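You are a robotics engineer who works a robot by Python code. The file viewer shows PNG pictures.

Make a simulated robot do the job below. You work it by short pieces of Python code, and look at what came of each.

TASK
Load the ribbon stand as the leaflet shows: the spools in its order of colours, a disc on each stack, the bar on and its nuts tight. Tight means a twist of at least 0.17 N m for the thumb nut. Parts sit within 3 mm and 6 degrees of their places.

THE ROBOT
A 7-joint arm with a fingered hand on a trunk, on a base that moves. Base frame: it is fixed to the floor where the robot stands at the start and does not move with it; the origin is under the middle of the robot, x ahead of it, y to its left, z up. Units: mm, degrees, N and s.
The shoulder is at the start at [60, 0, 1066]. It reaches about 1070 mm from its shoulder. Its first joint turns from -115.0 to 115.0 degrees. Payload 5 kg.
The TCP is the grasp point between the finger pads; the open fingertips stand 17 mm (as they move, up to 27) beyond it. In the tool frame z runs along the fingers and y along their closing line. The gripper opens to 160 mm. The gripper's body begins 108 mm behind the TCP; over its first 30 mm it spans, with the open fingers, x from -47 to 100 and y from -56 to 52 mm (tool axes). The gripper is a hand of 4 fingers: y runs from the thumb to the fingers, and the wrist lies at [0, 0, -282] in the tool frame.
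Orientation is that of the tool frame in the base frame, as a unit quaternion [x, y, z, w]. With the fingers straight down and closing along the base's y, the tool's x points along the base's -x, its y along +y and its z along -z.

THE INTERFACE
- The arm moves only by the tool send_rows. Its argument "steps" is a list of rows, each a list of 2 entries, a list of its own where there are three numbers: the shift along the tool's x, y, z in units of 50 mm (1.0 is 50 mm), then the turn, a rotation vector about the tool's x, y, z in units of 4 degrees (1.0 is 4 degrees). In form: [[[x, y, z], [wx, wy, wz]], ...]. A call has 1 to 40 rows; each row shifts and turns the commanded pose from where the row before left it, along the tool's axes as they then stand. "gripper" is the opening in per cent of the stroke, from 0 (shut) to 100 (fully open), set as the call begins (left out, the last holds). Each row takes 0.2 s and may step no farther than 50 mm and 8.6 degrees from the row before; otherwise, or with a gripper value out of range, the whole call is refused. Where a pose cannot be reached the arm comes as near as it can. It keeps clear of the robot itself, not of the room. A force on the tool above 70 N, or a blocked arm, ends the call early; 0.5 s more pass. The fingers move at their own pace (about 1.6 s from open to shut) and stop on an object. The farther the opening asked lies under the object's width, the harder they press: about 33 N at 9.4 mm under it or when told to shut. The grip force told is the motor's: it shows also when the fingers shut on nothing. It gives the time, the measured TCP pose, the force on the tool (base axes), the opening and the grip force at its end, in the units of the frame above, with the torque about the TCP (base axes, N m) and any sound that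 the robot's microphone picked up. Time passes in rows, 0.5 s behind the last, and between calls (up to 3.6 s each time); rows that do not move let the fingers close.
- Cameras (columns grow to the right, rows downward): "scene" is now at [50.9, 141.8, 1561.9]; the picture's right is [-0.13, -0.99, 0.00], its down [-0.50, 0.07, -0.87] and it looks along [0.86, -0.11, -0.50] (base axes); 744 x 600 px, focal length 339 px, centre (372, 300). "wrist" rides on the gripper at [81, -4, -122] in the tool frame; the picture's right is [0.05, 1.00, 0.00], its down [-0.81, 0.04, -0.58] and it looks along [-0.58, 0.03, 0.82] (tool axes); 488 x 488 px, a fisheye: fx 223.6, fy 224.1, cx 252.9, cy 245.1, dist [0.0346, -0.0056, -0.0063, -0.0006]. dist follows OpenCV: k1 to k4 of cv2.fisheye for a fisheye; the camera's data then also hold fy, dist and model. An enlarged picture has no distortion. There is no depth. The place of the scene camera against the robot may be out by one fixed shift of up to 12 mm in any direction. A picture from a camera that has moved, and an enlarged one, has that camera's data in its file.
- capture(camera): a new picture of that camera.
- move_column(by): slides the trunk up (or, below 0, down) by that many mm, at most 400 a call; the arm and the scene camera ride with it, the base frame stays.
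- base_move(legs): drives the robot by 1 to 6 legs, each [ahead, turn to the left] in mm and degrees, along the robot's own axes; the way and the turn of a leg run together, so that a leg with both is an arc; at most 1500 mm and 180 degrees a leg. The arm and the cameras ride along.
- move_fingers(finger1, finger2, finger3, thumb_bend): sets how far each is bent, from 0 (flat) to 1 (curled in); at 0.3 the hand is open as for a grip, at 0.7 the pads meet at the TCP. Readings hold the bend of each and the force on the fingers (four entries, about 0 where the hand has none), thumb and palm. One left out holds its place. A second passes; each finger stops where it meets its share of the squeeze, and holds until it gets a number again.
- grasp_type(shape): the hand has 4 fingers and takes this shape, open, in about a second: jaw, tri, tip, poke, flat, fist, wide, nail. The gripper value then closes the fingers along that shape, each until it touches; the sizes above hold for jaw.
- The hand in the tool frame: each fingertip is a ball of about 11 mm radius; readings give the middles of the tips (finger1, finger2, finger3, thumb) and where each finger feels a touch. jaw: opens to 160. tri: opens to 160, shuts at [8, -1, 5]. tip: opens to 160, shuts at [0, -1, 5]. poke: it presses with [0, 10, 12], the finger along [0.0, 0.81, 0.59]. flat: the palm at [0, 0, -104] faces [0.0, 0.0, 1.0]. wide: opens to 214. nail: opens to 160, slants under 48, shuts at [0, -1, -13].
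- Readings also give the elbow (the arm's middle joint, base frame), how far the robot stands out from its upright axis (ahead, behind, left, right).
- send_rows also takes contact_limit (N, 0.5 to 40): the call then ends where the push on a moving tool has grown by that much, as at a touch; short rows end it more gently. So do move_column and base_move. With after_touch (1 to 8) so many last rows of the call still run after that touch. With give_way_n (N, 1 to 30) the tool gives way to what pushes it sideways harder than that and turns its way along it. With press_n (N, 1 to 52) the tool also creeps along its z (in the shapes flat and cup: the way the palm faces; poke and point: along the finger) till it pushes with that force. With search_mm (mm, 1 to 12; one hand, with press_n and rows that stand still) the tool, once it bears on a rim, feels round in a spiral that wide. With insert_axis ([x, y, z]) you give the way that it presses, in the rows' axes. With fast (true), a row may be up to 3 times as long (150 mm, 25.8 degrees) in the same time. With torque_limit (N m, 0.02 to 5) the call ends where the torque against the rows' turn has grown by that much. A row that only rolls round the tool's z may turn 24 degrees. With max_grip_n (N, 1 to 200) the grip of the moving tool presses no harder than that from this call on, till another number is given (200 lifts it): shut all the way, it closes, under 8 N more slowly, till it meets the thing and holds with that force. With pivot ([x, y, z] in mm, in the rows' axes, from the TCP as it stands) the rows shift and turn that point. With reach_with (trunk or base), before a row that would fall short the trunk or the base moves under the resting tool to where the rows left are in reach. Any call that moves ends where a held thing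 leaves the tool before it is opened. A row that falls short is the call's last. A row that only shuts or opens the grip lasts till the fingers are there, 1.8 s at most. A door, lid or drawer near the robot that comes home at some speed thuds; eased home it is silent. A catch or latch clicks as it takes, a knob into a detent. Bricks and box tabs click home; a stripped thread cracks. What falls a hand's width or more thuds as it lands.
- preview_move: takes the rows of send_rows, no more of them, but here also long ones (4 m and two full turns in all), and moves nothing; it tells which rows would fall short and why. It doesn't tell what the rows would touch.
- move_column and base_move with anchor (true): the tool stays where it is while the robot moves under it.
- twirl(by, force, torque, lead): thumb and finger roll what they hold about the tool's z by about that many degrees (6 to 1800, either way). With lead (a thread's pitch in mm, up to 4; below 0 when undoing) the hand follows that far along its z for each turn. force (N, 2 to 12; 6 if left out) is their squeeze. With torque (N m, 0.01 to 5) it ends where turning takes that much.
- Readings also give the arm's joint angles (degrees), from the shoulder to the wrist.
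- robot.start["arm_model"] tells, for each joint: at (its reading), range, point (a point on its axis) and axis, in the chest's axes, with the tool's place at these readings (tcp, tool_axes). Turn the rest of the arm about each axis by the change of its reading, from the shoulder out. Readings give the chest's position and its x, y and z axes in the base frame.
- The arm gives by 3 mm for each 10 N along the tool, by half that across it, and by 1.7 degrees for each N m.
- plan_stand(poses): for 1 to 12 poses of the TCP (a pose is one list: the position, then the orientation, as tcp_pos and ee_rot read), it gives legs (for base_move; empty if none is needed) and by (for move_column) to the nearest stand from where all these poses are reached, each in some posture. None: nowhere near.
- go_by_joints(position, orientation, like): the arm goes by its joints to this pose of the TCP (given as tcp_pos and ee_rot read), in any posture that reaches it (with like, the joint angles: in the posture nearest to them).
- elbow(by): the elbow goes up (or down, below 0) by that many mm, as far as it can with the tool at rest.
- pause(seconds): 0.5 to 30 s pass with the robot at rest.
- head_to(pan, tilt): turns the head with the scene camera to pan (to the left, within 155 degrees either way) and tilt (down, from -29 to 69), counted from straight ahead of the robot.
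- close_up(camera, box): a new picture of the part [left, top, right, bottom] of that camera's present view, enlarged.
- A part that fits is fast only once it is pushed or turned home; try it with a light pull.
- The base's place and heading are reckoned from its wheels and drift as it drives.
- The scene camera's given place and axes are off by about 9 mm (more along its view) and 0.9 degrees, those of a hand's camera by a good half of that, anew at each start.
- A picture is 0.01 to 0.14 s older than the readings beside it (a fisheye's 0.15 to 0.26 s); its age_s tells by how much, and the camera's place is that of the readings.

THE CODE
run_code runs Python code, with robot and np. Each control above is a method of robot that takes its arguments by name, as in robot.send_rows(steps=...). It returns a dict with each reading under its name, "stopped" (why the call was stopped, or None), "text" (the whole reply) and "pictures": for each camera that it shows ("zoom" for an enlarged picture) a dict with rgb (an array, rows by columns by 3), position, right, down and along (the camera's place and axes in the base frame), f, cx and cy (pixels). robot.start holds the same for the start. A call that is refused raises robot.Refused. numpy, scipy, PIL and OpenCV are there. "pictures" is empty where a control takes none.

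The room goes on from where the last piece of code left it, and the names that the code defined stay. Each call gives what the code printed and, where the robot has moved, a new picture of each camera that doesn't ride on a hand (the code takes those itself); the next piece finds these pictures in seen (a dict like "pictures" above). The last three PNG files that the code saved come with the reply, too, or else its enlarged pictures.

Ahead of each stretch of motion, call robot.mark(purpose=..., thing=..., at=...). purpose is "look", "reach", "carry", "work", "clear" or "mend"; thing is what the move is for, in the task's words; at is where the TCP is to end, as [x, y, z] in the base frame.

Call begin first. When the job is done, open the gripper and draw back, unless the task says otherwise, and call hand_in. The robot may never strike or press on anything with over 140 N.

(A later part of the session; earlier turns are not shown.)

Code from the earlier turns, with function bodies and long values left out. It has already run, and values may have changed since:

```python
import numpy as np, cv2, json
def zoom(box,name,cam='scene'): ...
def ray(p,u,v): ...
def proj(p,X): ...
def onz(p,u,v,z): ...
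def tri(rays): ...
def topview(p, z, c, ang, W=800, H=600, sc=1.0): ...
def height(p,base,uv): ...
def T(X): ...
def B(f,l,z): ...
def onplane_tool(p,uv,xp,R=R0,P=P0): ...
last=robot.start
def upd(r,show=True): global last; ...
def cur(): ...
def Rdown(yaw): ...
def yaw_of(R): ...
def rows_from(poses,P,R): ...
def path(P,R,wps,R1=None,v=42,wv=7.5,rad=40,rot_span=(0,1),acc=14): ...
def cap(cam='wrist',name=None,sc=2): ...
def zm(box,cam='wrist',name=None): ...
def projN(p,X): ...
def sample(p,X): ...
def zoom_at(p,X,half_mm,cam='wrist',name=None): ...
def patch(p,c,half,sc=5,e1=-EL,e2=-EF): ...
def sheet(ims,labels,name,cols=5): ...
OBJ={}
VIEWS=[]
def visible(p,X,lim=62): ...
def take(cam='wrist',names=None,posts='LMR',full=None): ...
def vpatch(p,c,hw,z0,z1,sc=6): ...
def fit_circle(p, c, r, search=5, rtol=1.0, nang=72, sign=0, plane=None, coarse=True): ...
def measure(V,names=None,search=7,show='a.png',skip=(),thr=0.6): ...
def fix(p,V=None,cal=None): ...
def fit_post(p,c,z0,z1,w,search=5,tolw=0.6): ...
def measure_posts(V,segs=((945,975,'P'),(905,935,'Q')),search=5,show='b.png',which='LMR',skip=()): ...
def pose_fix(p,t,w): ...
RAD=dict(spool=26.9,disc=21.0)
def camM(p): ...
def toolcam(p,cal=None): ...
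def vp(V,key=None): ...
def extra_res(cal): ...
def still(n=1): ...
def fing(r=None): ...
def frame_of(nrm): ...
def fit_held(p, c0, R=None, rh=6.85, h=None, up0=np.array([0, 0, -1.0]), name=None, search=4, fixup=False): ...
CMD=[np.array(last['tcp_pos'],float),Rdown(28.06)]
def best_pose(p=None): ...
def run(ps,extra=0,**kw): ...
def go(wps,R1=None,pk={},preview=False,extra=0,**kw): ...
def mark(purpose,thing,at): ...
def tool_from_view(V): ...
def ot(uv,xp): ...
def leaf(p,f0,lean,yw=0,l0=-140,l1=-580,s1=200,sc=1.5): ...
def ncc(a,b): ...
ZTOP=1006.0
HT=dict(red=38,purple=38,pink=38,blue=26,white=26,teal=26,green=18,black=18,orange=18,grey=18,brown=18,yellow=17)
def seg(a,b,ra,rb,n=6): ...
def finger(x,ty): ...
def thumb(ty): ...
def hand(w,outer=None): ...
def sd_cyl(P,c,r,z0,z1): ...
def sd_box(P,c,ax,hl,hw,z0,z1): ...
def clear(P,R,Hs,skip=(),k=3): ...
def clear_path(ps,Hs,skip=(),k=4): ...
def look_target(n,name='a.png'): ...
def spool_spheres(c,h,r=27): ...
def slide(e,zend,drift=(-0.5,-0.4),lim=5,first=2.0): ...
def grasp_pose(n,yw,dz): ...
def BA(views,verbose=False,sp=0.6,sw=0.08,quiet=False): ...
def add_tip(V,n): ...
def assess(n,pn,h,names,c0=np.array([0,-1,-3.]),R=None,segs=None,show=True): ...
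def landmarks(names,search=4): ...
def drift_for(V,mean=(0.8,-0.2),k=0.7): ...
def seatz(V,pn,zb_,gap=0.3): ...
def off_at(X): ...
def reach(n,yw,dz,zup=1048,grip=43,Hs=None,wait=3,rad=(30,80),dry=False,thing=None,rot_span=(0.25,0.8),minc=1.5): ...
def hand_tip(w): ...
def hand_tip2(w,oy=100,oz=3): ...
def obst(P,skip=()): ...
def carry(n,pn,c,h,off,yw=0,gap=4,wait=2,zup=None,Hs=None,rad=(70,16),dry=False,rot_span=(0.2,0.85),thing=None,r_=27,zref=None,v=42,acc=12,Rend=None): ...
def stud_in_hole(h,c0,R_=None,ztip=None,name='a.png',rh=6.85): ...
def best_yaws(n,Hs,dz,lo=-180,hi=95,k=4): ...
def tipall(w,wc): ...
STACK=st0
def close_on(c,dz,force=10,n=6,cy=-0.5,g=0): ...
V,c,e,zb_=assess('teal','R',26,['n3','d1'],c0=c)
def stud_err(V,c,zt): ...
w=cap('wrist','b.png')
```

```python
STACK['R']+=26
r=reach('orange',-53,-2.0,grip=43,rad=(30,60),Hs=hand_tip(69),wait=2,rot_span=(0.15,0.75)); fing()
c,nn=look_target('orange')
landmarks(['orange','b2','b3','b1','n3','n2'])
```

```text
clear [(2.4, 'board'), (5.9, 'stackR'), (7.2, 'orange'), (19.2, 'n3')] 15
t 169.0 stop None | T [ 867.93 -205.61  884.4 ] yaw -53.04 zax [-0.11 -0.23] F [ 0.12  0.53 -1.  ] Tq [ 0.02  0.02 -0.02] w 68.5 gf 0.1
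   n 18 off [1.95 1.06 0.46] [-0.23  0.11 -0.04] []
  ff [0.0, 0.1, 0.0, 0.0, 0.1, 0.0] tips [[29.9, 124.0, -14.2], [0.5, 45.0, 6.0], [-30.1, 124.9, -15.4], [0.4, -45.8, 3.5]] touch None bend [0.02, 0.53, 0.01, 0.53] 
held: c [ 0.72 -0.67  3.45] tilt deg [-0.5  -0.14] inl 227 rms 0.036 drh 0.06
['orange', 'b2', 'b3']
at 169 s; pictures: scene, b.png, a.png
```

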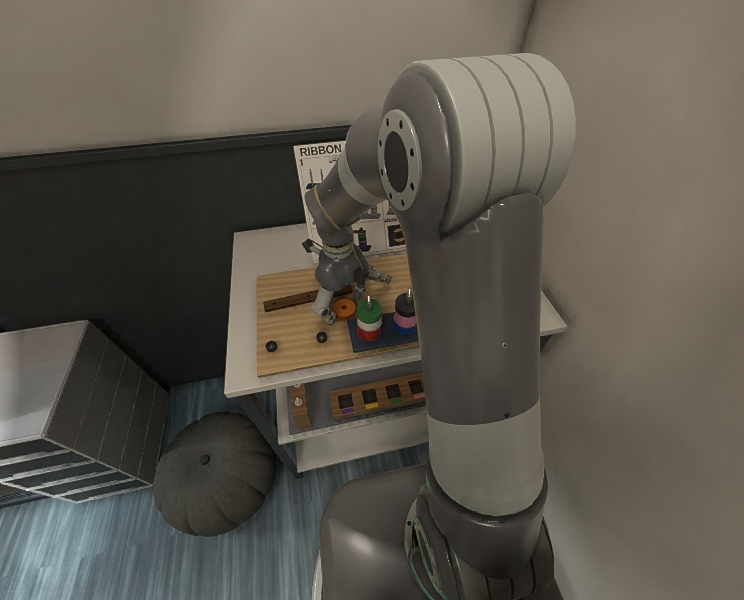

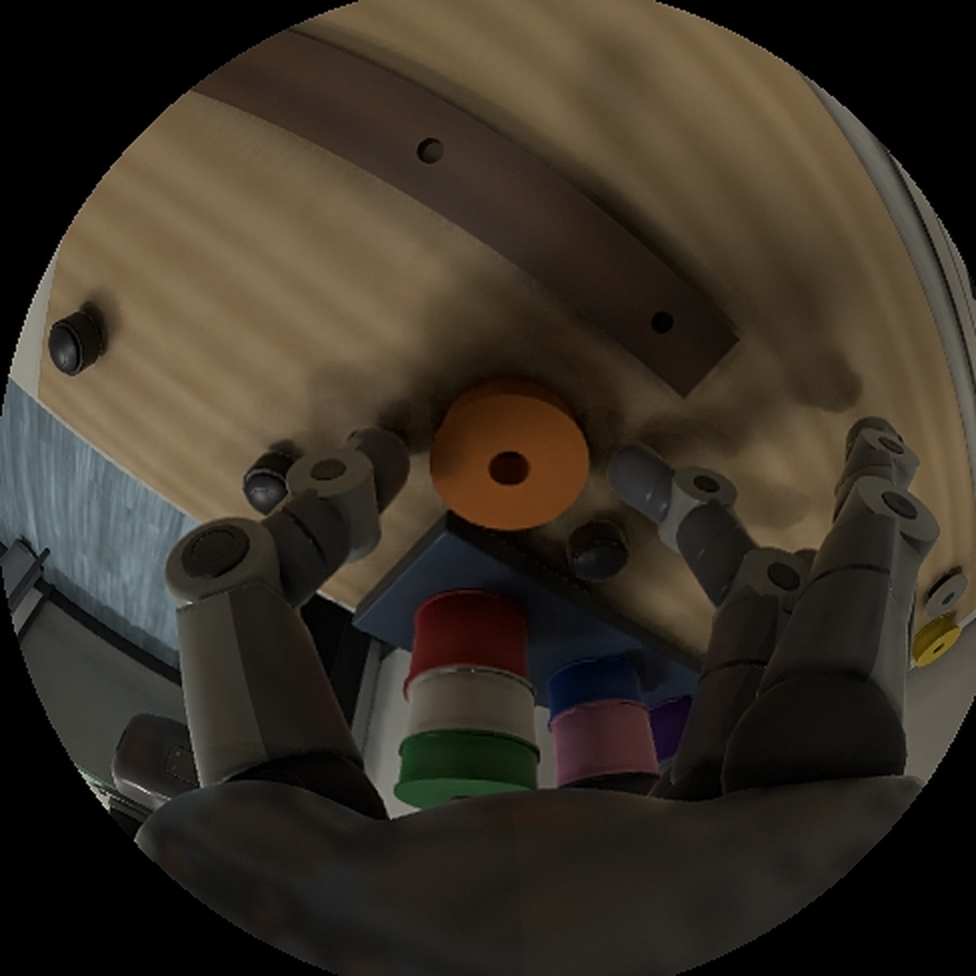

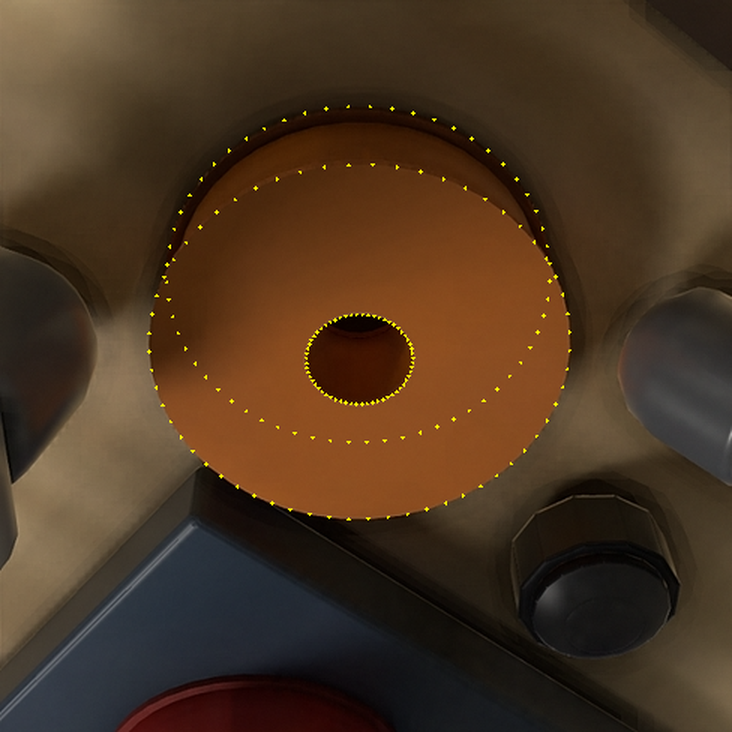

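```python
VIEWS[-1]['sp']=1.0
r=close_on(c,-0.9,n=5,cy=-1.0,g=27)
c,nn=look_target('orange',None)
assert last['gripper_force']>6 and abs(last['wrist_force'][2])<3
r=carry('orange','M',c,18,B(1.7,0.6,-0.3),wait=0,Hs=hand_tip2(50,95,4.5),rad=(45,16),rot_span=(0.35,0.95))
V,c,e,zb_=assess('orange','M',18,['b3','d3','d2','n2','n3','yellow'],c0=c)
stud_err(V,c,tool_from_view(V)[0][2]-ZTOP)
```

```text
t 170.6 stop None | T [ 868.36 -204.45  881.2 ] yaw -53.04 zax [-0.11 -0.23] F [0.26 0.55 0.3 ] Tq [-0.03 -0.02 -0.01] w 49.9 gf 9.4
   n 6 off [ 1.6   2.05 -0.19] [-0.23  0.11 -0.04] []
  ff [0.0, 8.3, 0.1, 0.0, 8.3, 0.0] tips [[29.8, 100.2, 2.4], [0.1, 35.1, 6.6], [-30.1, 104.0, 1.1], [-0.4, -37.5, 4.4]] touch [None, [-0.4, 27.3, 5.6], None, [-0.1, -27.7, 3.4]] bend [0.22, 0.58, 0.19, 0.58] 
held: c [-0.35 -0.65 -0.36] tilt deg [-0.7  -0.63] inl 213 rms 0.040 drh 0.06
clear [(10.6, 'base'), (14.8, 'postM'), (18.2, 'n3'), (21.2, 'bar')]
t 174.5 stop None | T [ 788.16 -334.85 1007.  ] yaw -0.45 zax [-0.41 -0.21] F [-0.04  1.    0.1 ] Tq [0.01 0.01 0.01] w 49.8 gf 10.1
   n 19 off [ 1.31  0.67 -0.44] [-0.21  0.41 -0.45] []
  ff [0.1, 8.2, 0.0, 0.1, 8.1, 0.0] tips [[29.7, 94.0, 3.5], [0.1, 35.1, 6.6], [-29.9, 98.3, 3.2], [-0.4, -37.5, 4.4]] touch [None, [-0.6, 26.5, 6.6], None, [-0.1, -27.0, 4.0]] bend [0.28, 0.58, 0.23, 0.58] 
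tip L [-1.4   0.33] 1.97 1.0 [-0.98 -0.63] False
rms 0.55 cal [-2.56  0.55 -1.37] [-0.15  0.31  0.17] R [26.89 20.92] big [('0 grey R', -4.2)] posts [array([ 787.87, -250.15]), array([ 787.69, -335.09]), array([ 787.45, -419.95])]
held: c [-0.22 -0.69 -0.48] tilt deg [-0.61 -0.67] inl 201 rms 0.044 drh 0.07
seen ['yellow', 'd2', 'd3', 'b3', 'n2', 'n3'] tool-cmd [2.1  0.03 0.24] tool-read [ 0.79 -0.64  0.68]
bottom z 990.2 err f,l [ 0.7  -0.49] top err [ 0.57 -0.61] tilt [-0.41 -0.36]
stud in tool [-0.12 -1.45  1.68] 2.002089340785513 0.9305555555555556 err f,l [ 0.76 -0.1 ]
at 175 s; pictures: scene, b.png, c.png, a.png
```

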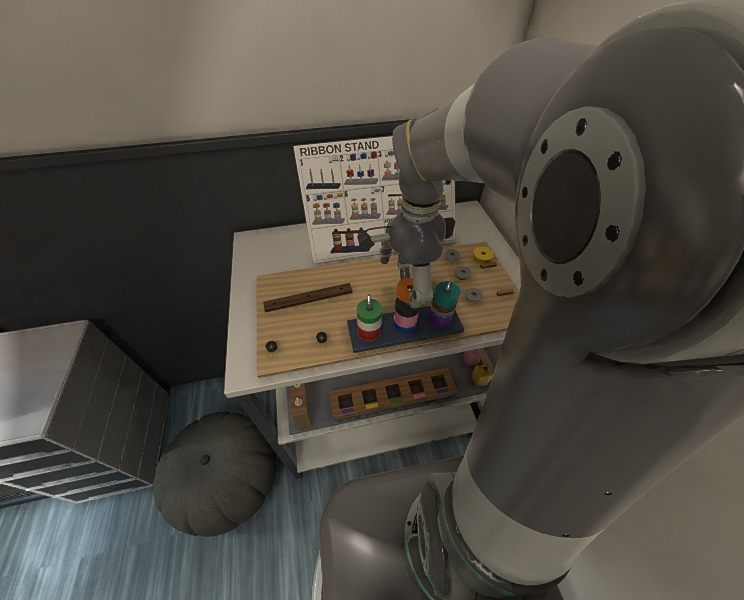

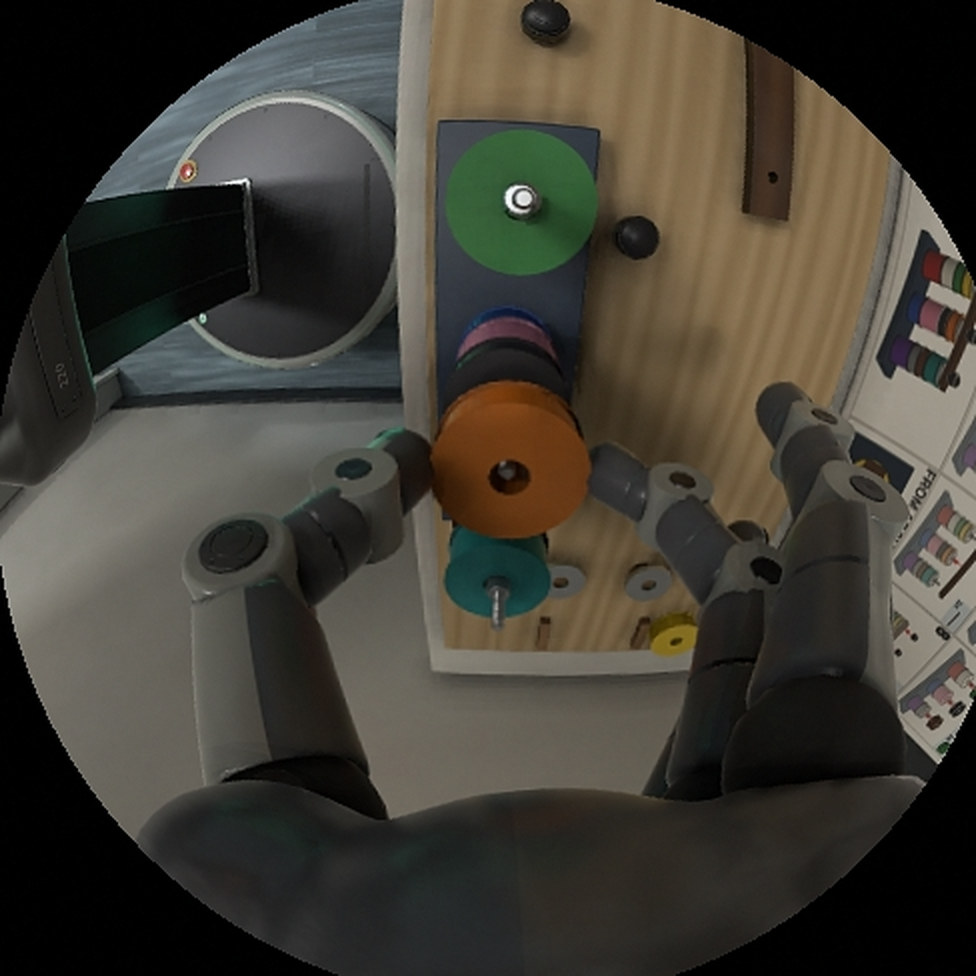

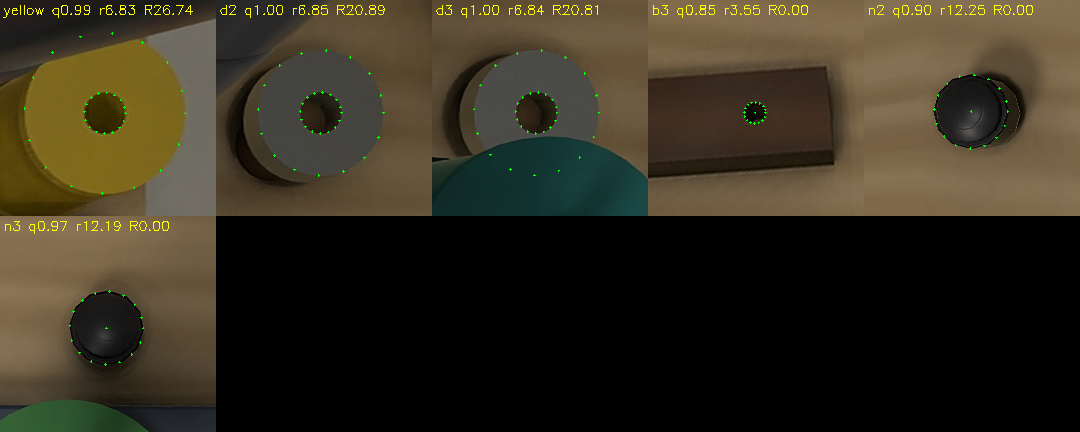

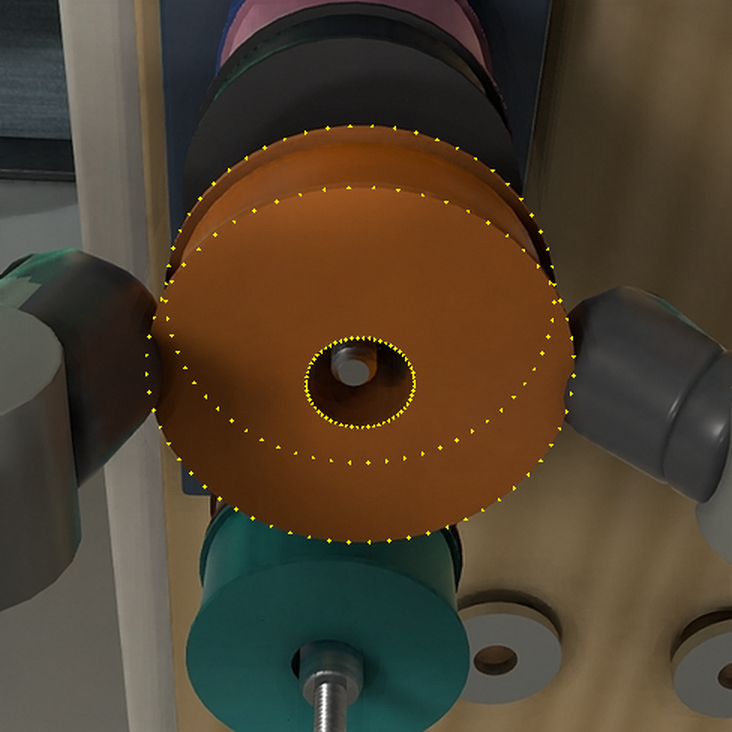

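```python
r=slide(B(0.75,-0.3,0),seatz(V,'M',zb_,0.6),drift=(0.3,-0.3))
w=cap('wrist','b.png'); z=zoom_at(toolcam(w),[0,0,2],44,name='a.png')
```

```text
t 176.5 stop None | T [ 787.67 -334.51  979.7 ] yaw -0.45 zax [-0.36 -0.06] F [0.7  0.13 0.  ] Tq [ 0.02 -0.01 -0.01] w 49.8 gf 9.6
   off [1.48 0.79 0.82]
  ff [0.0, 8.1, 0.0, 0.0, 8.2, 0.0] tips [[29.7, 94.0, 3.5], [0.1, 35.1, 6.6], [-29.9, 98.3, 3.2], [-0.4, -37.5, 4.4]] touch [None, [-0.4, 26.9, 6.5], None, [0.2, -26.9, 4.4]] bend [0.28, 0.58, 0.23, 0.58]
at 177 s; pictures: scene, b.png, a.png
```

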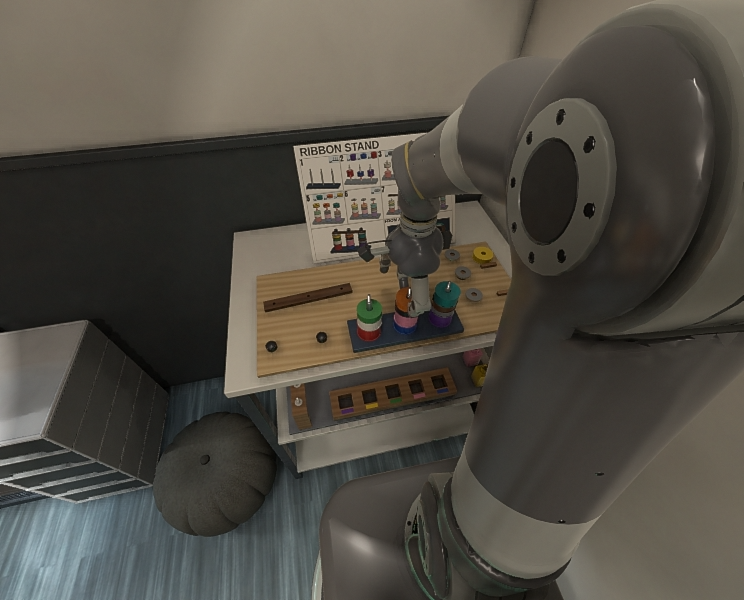

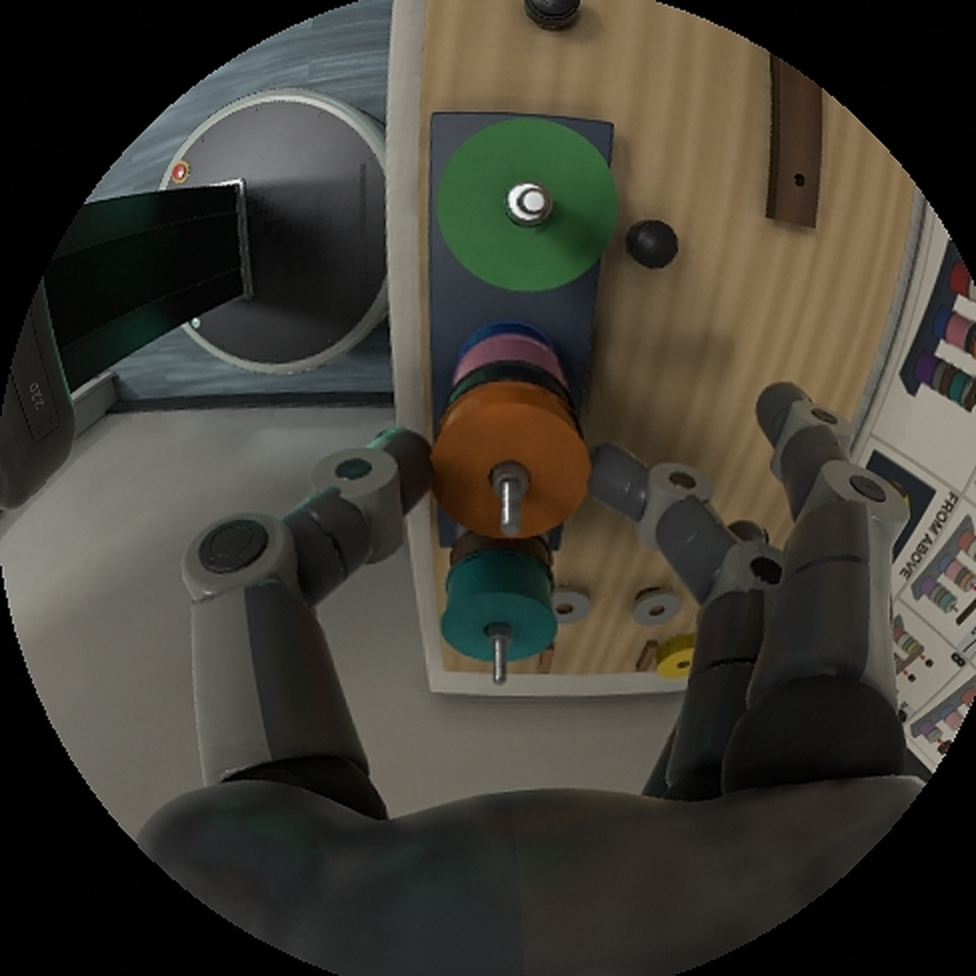

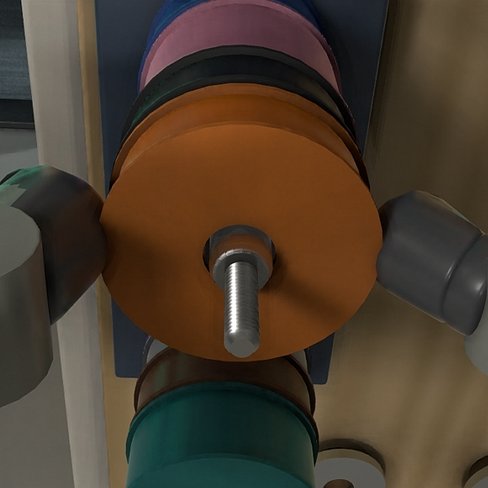

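```python
STACK['M']+=18
for n in ('yellow','d1','d2','d3','b1','b2','b3','n1','n2','n3'): print(n,T(OBJ[n]['X']))
Vb=[V_ for V_ in VIEWS if abs(T(V_['tcp'])[1]+595)<5][0]; Vg=[V_ for V_ in VIEWS if abs(T(V_['tcp'])[1]+441)<3 and abs(T(V_['tcp'])[0]-909)<4][0]
sheet([patch(vp(V_),B(930,-590,871),70,4) for V_ in (Vb,Vg)],['b','g'],'a.png',2)
ims=[]
for V_,n in ((Vg,'d2'),(Vg,'d3'),(Vb,'d1'),(Vb,'yellow')):
    im,e_=vpatch(vp(V_,n),OBJ[n]['X'],30,845,900,6); ims.append(im)
    p=vp(V_,n); X=OBJ[n]['X']; d=p['position']-X; d[2]=0; d/=np.linalg.norm(d); Rr=RAD['disc'] if n[0]=='d' else RAD['spool']
    im2,_=vpatch(p,X+d*Rr,15,855,885,11); ims.append(im2)
sheet(ims,['','885']*4,'b.png',4)
```

```text
yellow [ 972.77 -613.14  879.57]
d1 [ 992.29 -530.44  874.91]
d2 [ 921.35 -533.06  874.96]
d3 [ 842.25 -529.77  874.94]
b1 [922.01 -40.33 873.95]
b2 [ 928.38 -125.03  873.63]
b3 [ 934.78 -209.67  873.4 ]
n1 [798.58 -29.89 878.5 ]
n2 [ 798.29 -142.04  878.73]
n3 [ 855.34 -262.79  878.74]
at 177 s; pictures: a.png, b.png
```

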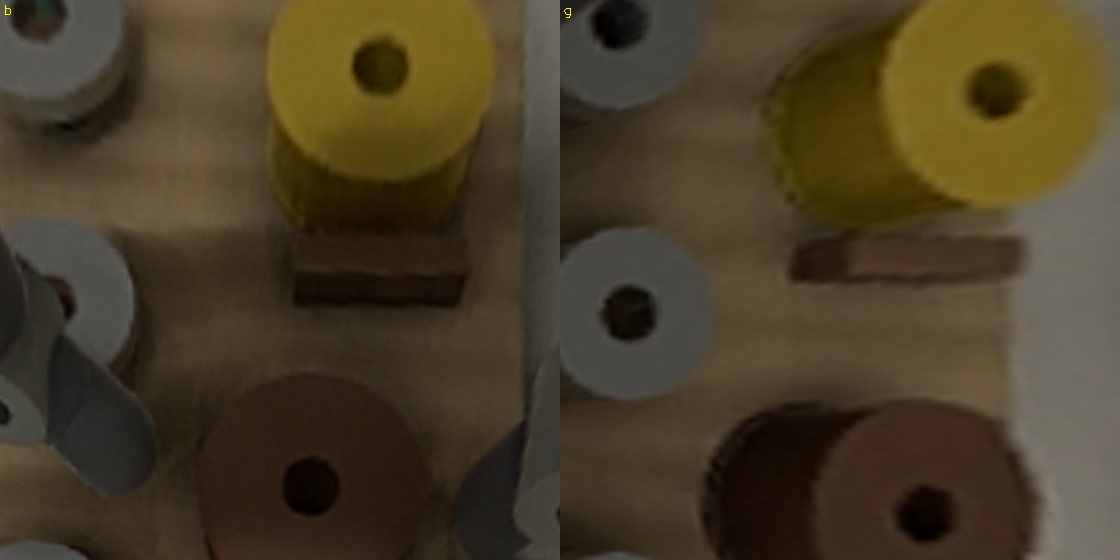

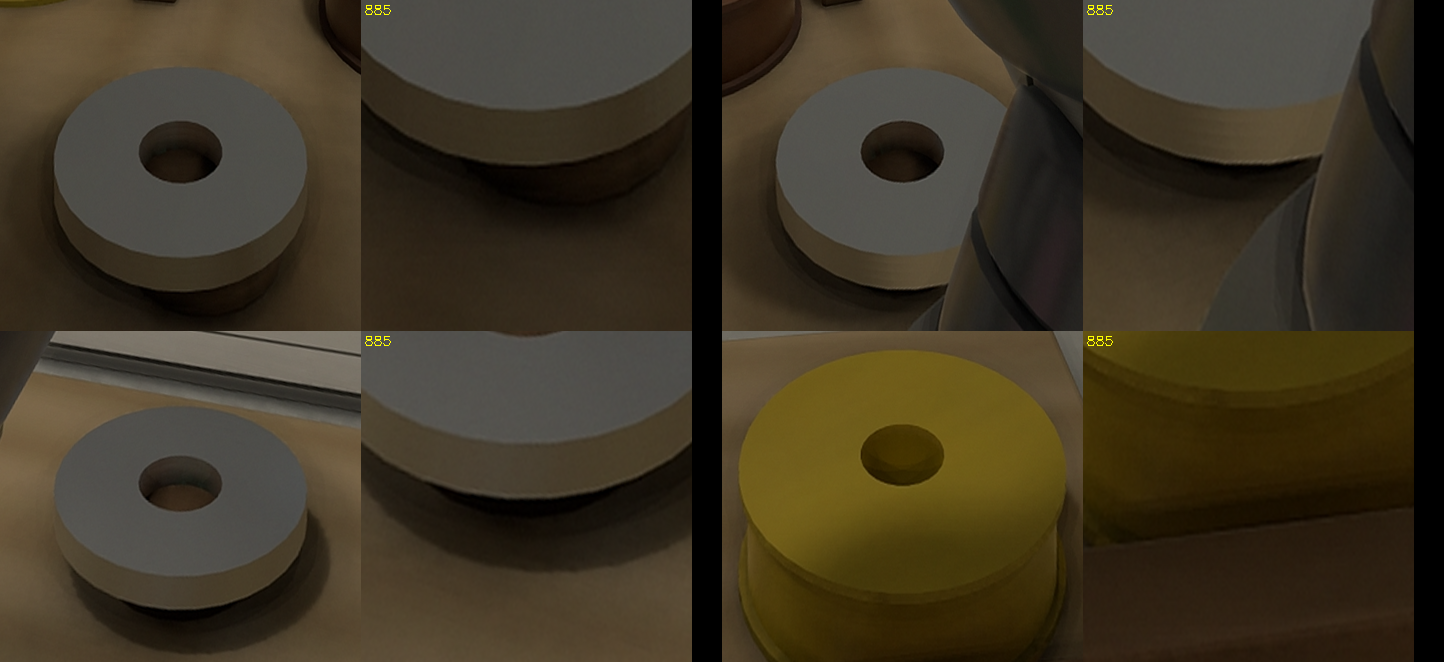

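```python
BLOCKF=[936.5,837]; BLOCKL=-615; HT['yellow']=18; ZB=862.0
X=OBJ['yellow']['X']
for yw in list(range(-85,-50,5))+list(range(55,85,5)):
    R=Rdown(yw); print(yw,clear(X+R[:,1]+[0,0,1.5],R,np.r_[hand(66),hand(58,26),hand(52,17)],('yellow','board'),3),'tip',clear(X+R[:,1]+[0,0,0.5],R,tipall(66,50),('yellow','board'),2))
G,R=grasp_pose('yellow',-65,-2); print(robot.preview_move(steps=rows_from(path(CMD[0],CMD[1],[CMD[0]+[0,0,70],G+[0,0,165],G],R,rad=[30,80],rot_span=(0.15,0.8),wv=8.4),*CMD))['text'][:100])
```

```text
-85 [(-6.7, 'block0'), (11.1, 'd1'), (25.0, 'd2')] tip [(-18.3, 'wall'), (10.7, 'd1')]
-80 [(-5.3, 'block0'), (13.6, 'd1'), (22.3, 'd2')] tip [(-19.5, 'wall'), (13.3, 'd1')]
-75 [(-3.4, 'block0'), (16.6, 'd1'), (19.9, 'd2')] tip [(-19.7, 'wall'), (13.8, 'block0')]
-70 [(-1.0, 'block0'), (18.0, 'd2'), (19.8, 'd1')] tip [(-19.0, 'wall'), (10.8, 'block0')]
-65 [(1.8, 'block0'), (16.7, 'd2'), (23.4, 'd1')] tip [(-17.4, 'wall'), (7.8, 'block0')]
-60 [(4.7, 'block0'), (16.1, 'd2'), (27.1, 'd1')] tip [(-14.8, 'wall'), (4.7, 'block0')]
-55 [(2.1, 'block0'), (16.0, 'd2'), (31.0, 'd1')] tip [(-11.3, 'wall'), (1.7, 'block0')]
55 [(-0.0, 'block0'), (0.4, 'd1'), (26.1, 'd2')] tip [(-10.3, 'd1'), (-4.3, 'leaflet')]
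60 [(2.6, 'd1'), (3.0, 'block0'), (22.6, 'd2')] tip [(-10.3, 'd1'), (1.9, 'leaflet')]
65 [(3.4, 'block0'), (5.7, 'd1'), (18.8, 'd2')] tip [(-10.3, 'd1'), (5.8, 'block0')]
70 [(0.5, 'block0'), (5.9, 'd1'), (15.0, 'd2')] tip [(-8.7, 'd1'), (8.9, 'block0')]
75 [(-2.4, 'block0'), (5.3, 'd1'), (11.7, 'd2')] tip [(-2.4, 'd1'), (12.0, 'block0')]
80 [(-5.0, 'block0'), (5.4, 'd1'), (9.2, 'd2')] tip [(-4.5, 'd1'), (10.5, 'd2')]
every row is in reach
fingertips at the last pose, as now bent (base frame): [[1244.0, 21.0, 879.0],
at 177 s; pictures: scene
```

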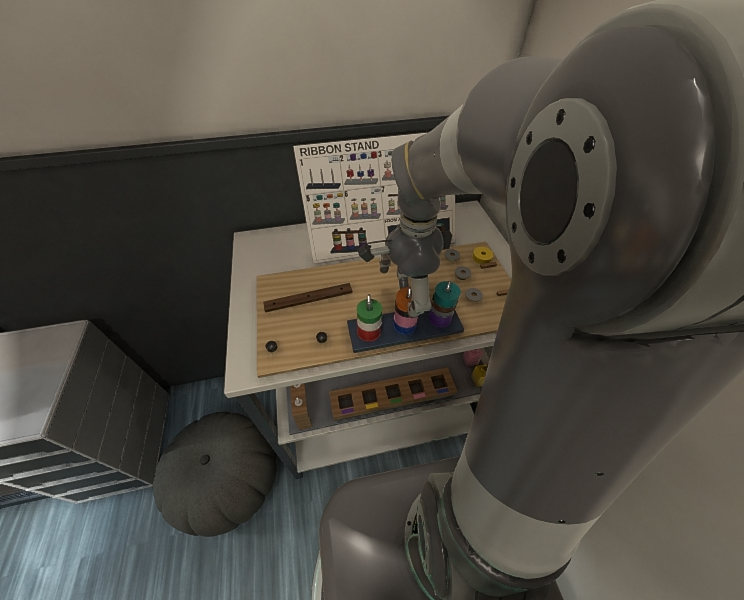

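```python
mark('clear','orange spool',CMD[0])
r=upd(robot.grasp_type(shape='jaw')); fing()
r=reach('yellow',-64,-4.0,grip=41,rad=(30,80),wait=0,rot_span=(0.15,0.8)); fing()
c,nn=look_target('yellow')
```

```text
t 177.4 stop None | T [ 787.61 -334.59  980.  ] yaw -0.45 zax [-0.41 -0.21] F [0.28 0.05 0.3 ] Tq [ 0.01  0.   -0.03] w 159.7 gf 0.1
  ff [0.0, 0.1, 0.0, 0.0, 0.0, 0.0] tips [[30.2, 91.6, 6.2], [0.1, 88.6, 6.4], [-30.6, 91.5, 5.8], [-1.0, -87.6, 5.8]] touch None bend [0.3, 0.31, 0.3, 0.31] 
clear [(3.4, 'stackM'), (4.6, 'board'), (5.0, 'yellow'), (10.9, 'block0')] 17
t 181.2 stop None | T [ 972.4  -611.64  885.3 ] yaw -64.14 zax [-0.34  0.03] F [-0.14 -0.39  0.  ] Tq [ 0.    0.02 -0.02] w 65.6 gf 0.2
   n 18 off [0.77 1.56 0.06] [ 0.03  0.34 -0.14] []
  ff [0.1, 0.0, 0.1, 0.0, 0.0, 0.1] tips [[29.9, 43.5, 6.4], [-0.9, 43.0, 6.9], [-29.6, 43.0, 6.1], [-0.2, -45.6, 3.8]] touch None bend [0.54, 0.54, 0.54, 0.53] 
held: c [0.88 0.22 4.89] tilt deg [-0.43 -0.28] inl 217 rms 0.039 drh 0.07
at 181 s; pictures: scene, b.png, a.png
```

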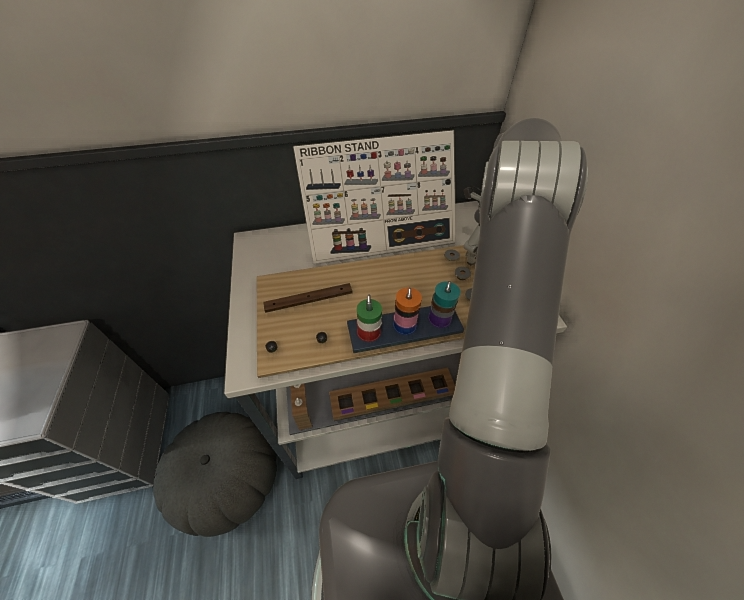

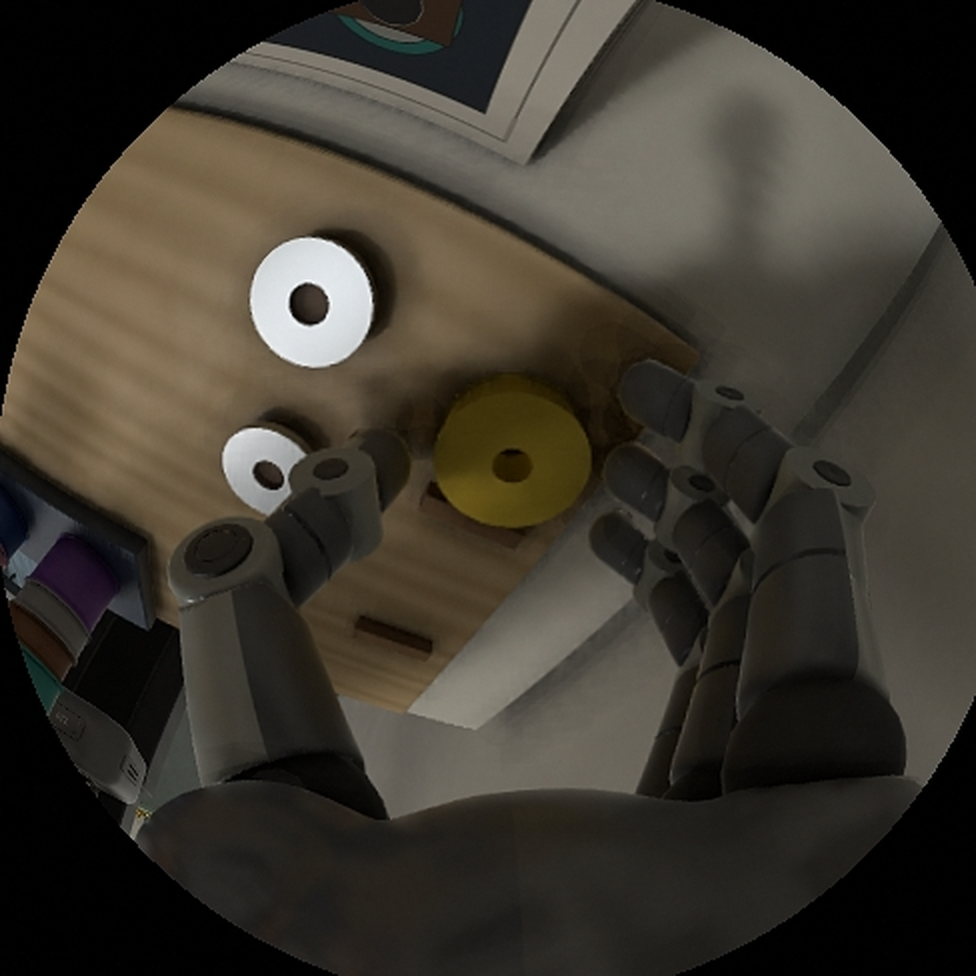

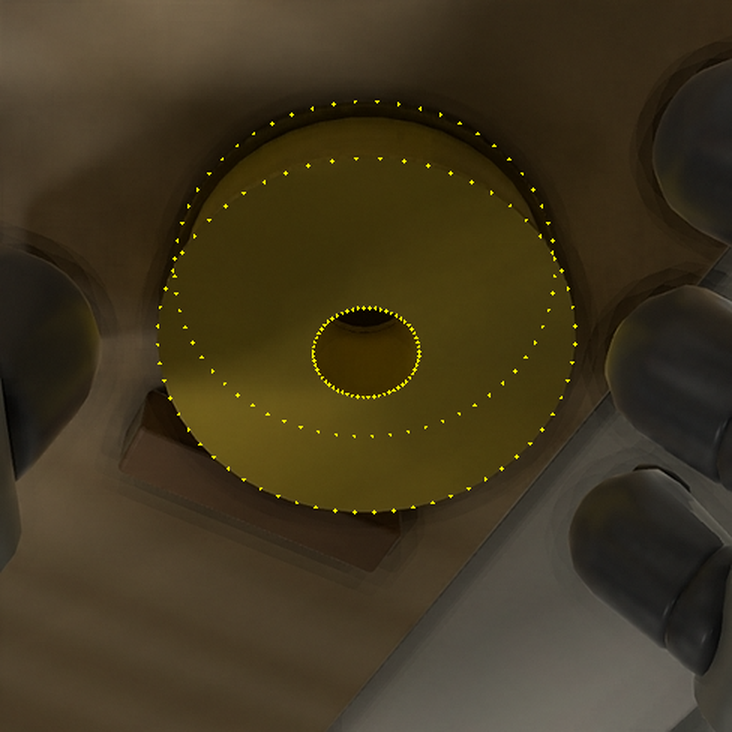

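```python
r=close_on(c,-1.3,n=5,cy=-1.0,g=26)
c,nn=look_target('yellow')
```

```text
t 182.6 stop None | T [ 974.19 -612.75  881.8 ] yaw -64.14 zax [-0.23  0.02] F [0.23 1.05 0.8 ] Tq [0.   0.   0.01] w 43.7 gf 9.6
   n 6 off [1.24 1.17 0.14] [ 0.02  0.23 -0.14] []
  ff [0.0, 6.9, 0.0, 0.0, 7.2, 0.1] tips [[30.2, 28.5, 4.9], [0.0, 37.7, 6.9], [-29.8, 27.8, 5.2], [0.5, -34.5, 4.6]] touch [None, [0.7, 30.0, 7.6], None, [-0.5, -24.1, 4.5]] bend [0.62, 0.56, 0.61, 0.59] 
held: c [0.49 2.09 0.15] tilt deg [-0.43  1.14] inl 199 rms 0.041 drh 0.07
at 183 s; pictures: scene, b.png, a.png
```

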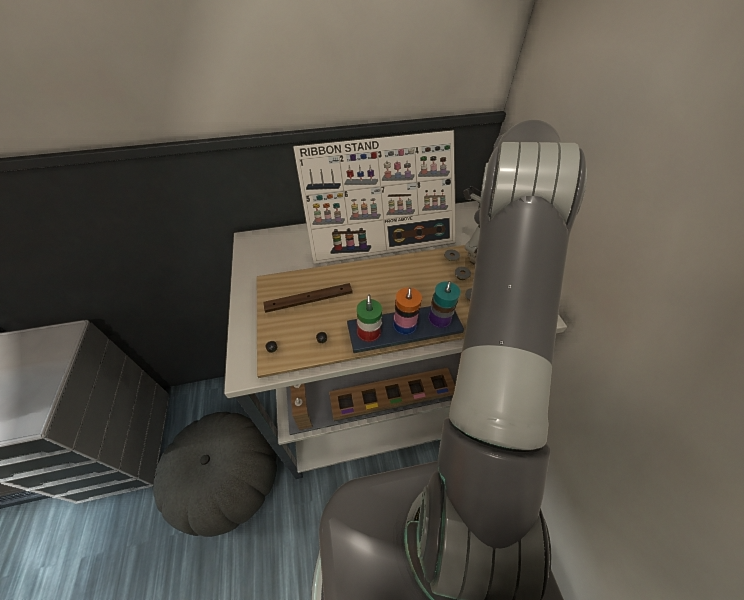

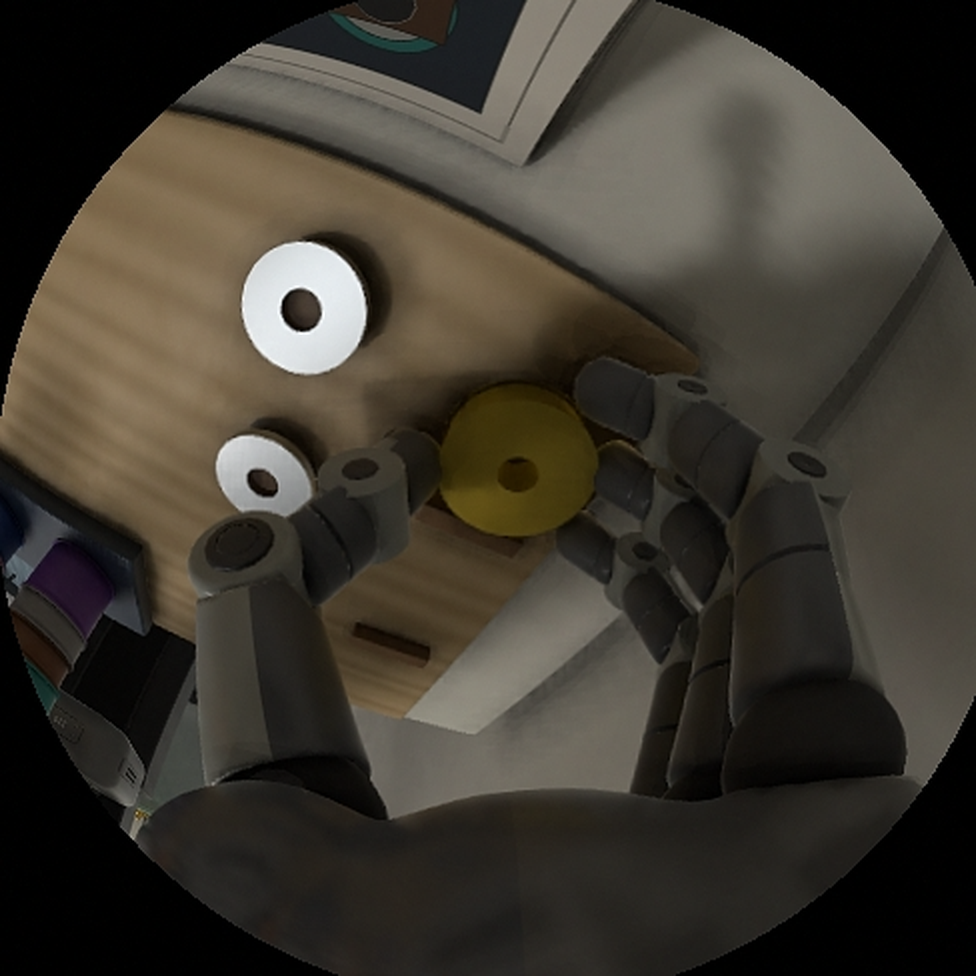

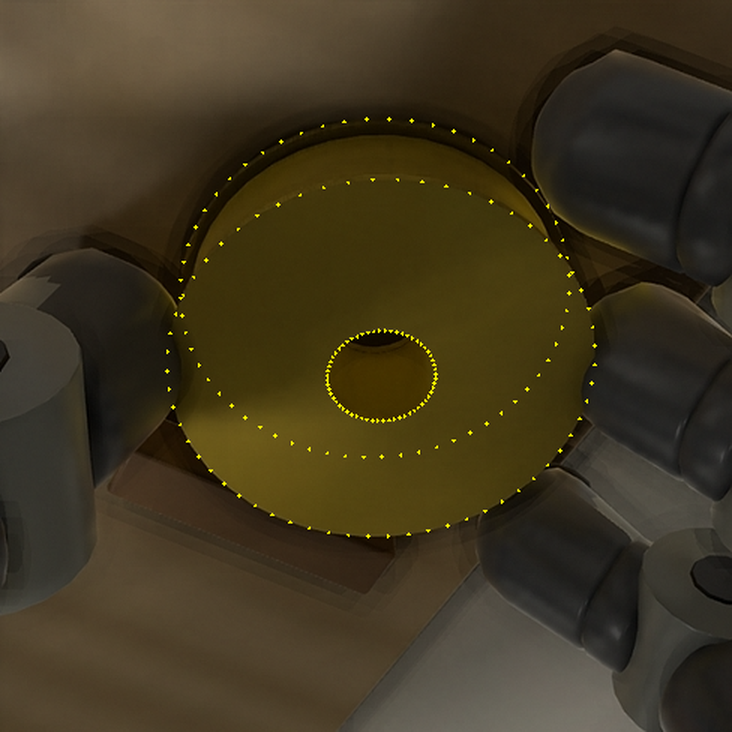

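```python
r=carry('yellow','L',c*[1,0.6,1],18,B(1.3,0.3,-0.3),wait=0,Hs=hand(52,27),rad=(70,16),rot_span=(0.15,0.85))
V,c,e,zb_=assess('yellow','L',18,['b3','b2','d2','d1','n2','n3'],c0=c)
stud_err(V,c,tool_from_view(V)[0][2]-ZTOP)
```

```text
clear [(7.2, 'block0'), (15.2, 'postL'), (26.8, 'd2'), (28.4, 'stackM')]
t 187.1 stop None | T [ 787.9  -250.44 1008.5 ] yaw 0.06 zax [-0.26 -0.01] F [-0.46  0.56 -0.1 ] Tq [-0.01 -0.04  0.03] w 43.2 gf 6.7
   n 22 off [2.58 0.5  0.55] [-0.01  0.26  0.06] []
  ff [0.0, 5.7, 0.1, 0.0, 5.5, 0.1] tips [[30.3, 28.3, 5.8], [0.3, 36.8, 6.7], [-30.1, 29.2, 5.8], [0.4, -34.4, 3.7]] touch [None, [0.2, 29.0, 7.8], None, [-0.1, -25.4, 5.1]] bend [0.61, 0.57, 0.61, 0.59] 
rms 0.56 cal [-2.57  0.54 -1.37] [-0.16  0.32  0.17] R [26.89 20.92] big [('0 grey R', -4.2), ('pose3', -3.0)] posts [array([ 787.87, -250.13]), array([ 787.68, -335.07]), array([ 787.45, -419.93])]
held: c [0.57 1.4  0.71] tilt deg [-0.37  0.73] inl 207 rms 0.037 drh 0.07
seen ['d2', 'b2', 'b3', 'n2'] tool-cmd [1.84 0.25 0.19] tool-read [-0.74 -0.25 -0.36]
bottom z 989.4 err f,l [0.37 0.1 ] top err [0.69 0.  ] tilt [ 1.01 -0.3 ]
stud in tool [0.07 0.93 2.14] 2.004935984869139 0.9722222222222222 err f,l [0.47 0.49]
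at 187 s; pictures: scene, b.png, c.png, a.png
```

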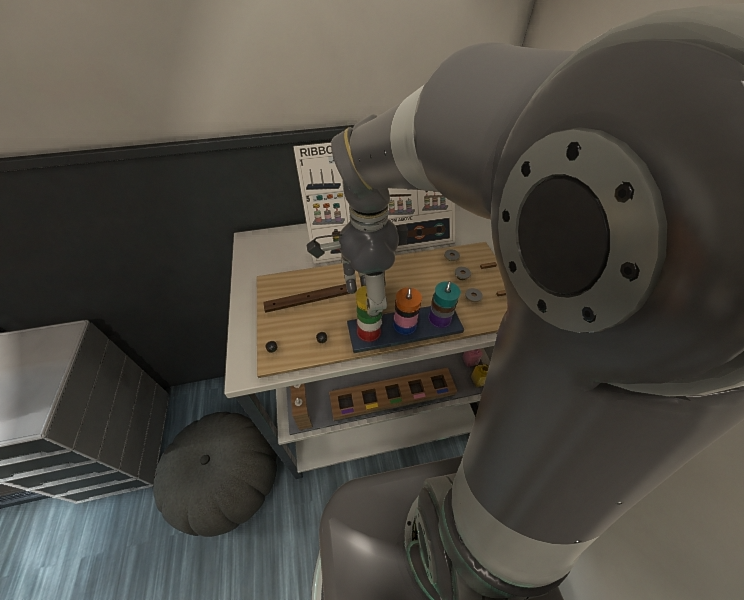

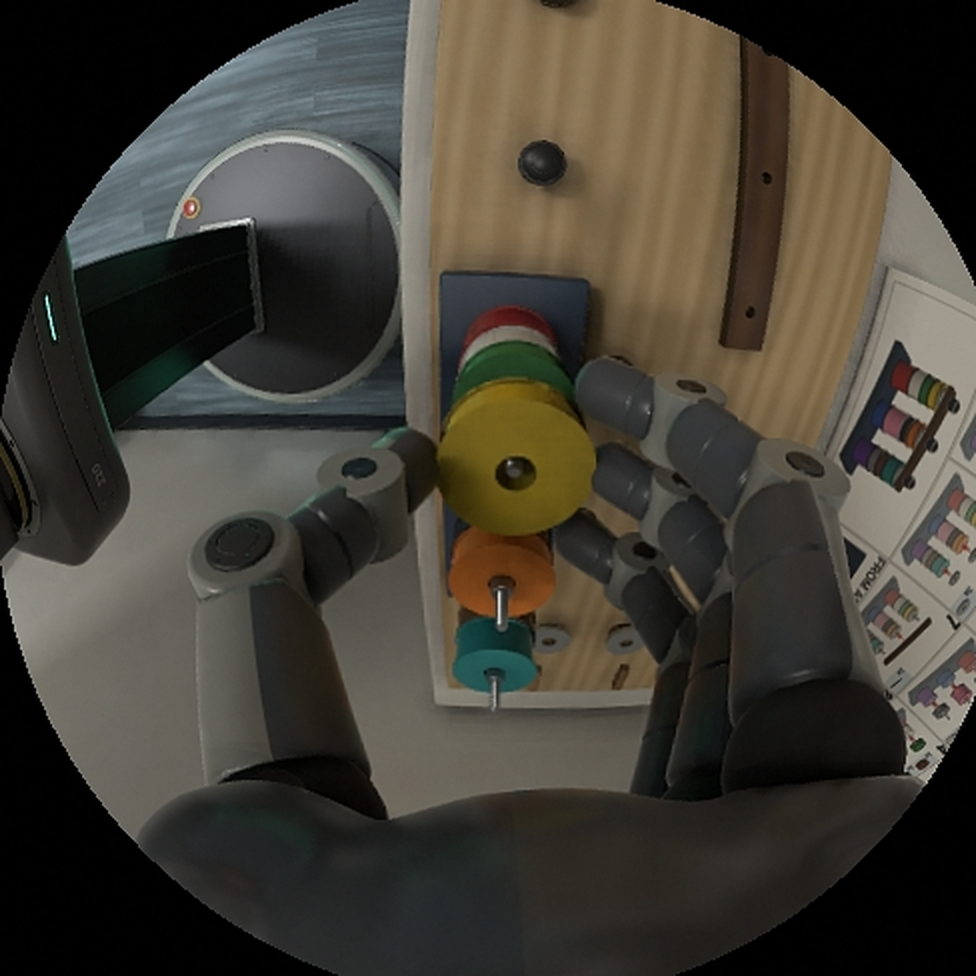

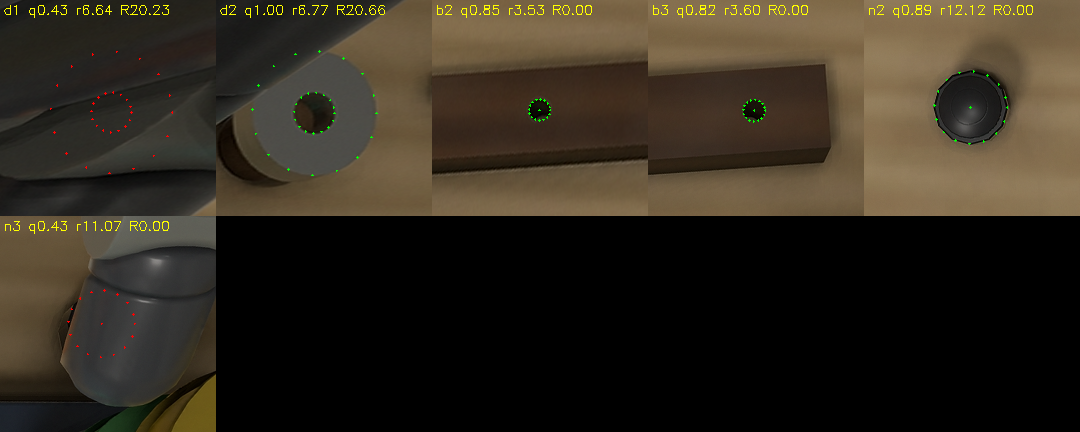

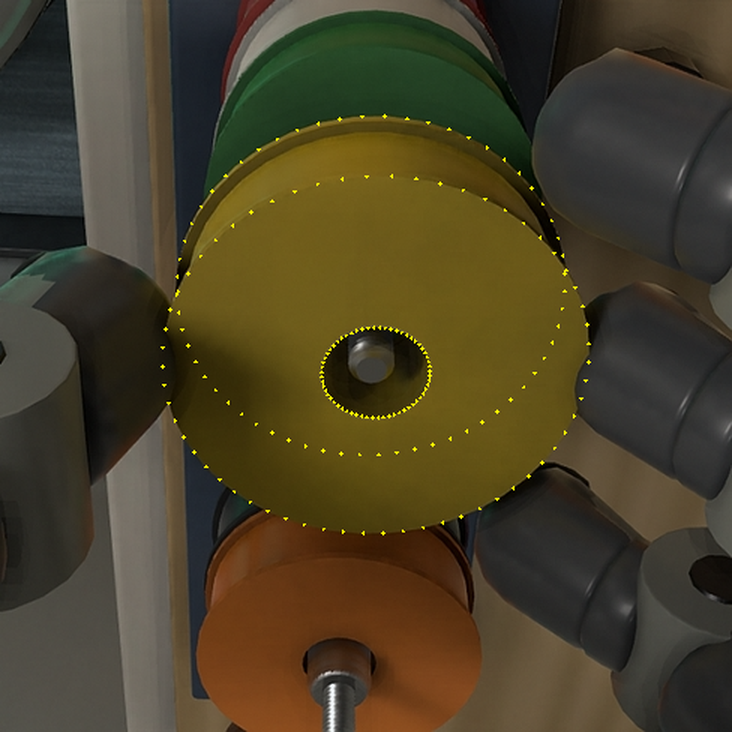

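```python
r=slide(B(0.4,0.25,0),seatz(V,'L',zb_,0.5),drift=(0,0))
w=cap('wrist','b.png'); z=zoom_at(toolcam(w),[0,0,2],44,name='a.png')
```

```text
t 189.2 stop None | T [ 785.7  -249.41  979.9 ] yaw 0.06 zax [-0.26 -0.01] F [ 0.19 -0.61  0.1 ] Tq [0.01 0.01 0.02] w 43.9 gf 6.4
   off [ 0.78  1.78 -0.12]
  ff [0.0, 5.6, 0.0, 0.0, 5.3, 0.0] tips [[30.3, 28.3, 5.8], [0.3, 36.8, 6.7], [-30.1, 29.2, 5.8], [0.4, -34.4, 3.7]] touch [None, [-0.4, 29.2, 6.8], None, [-0.5, -25.1, 4.8]] bend [0.61, 0.57, 0.61, 0.59]
at 189 s; pictures: scene, b.png, a.png
```

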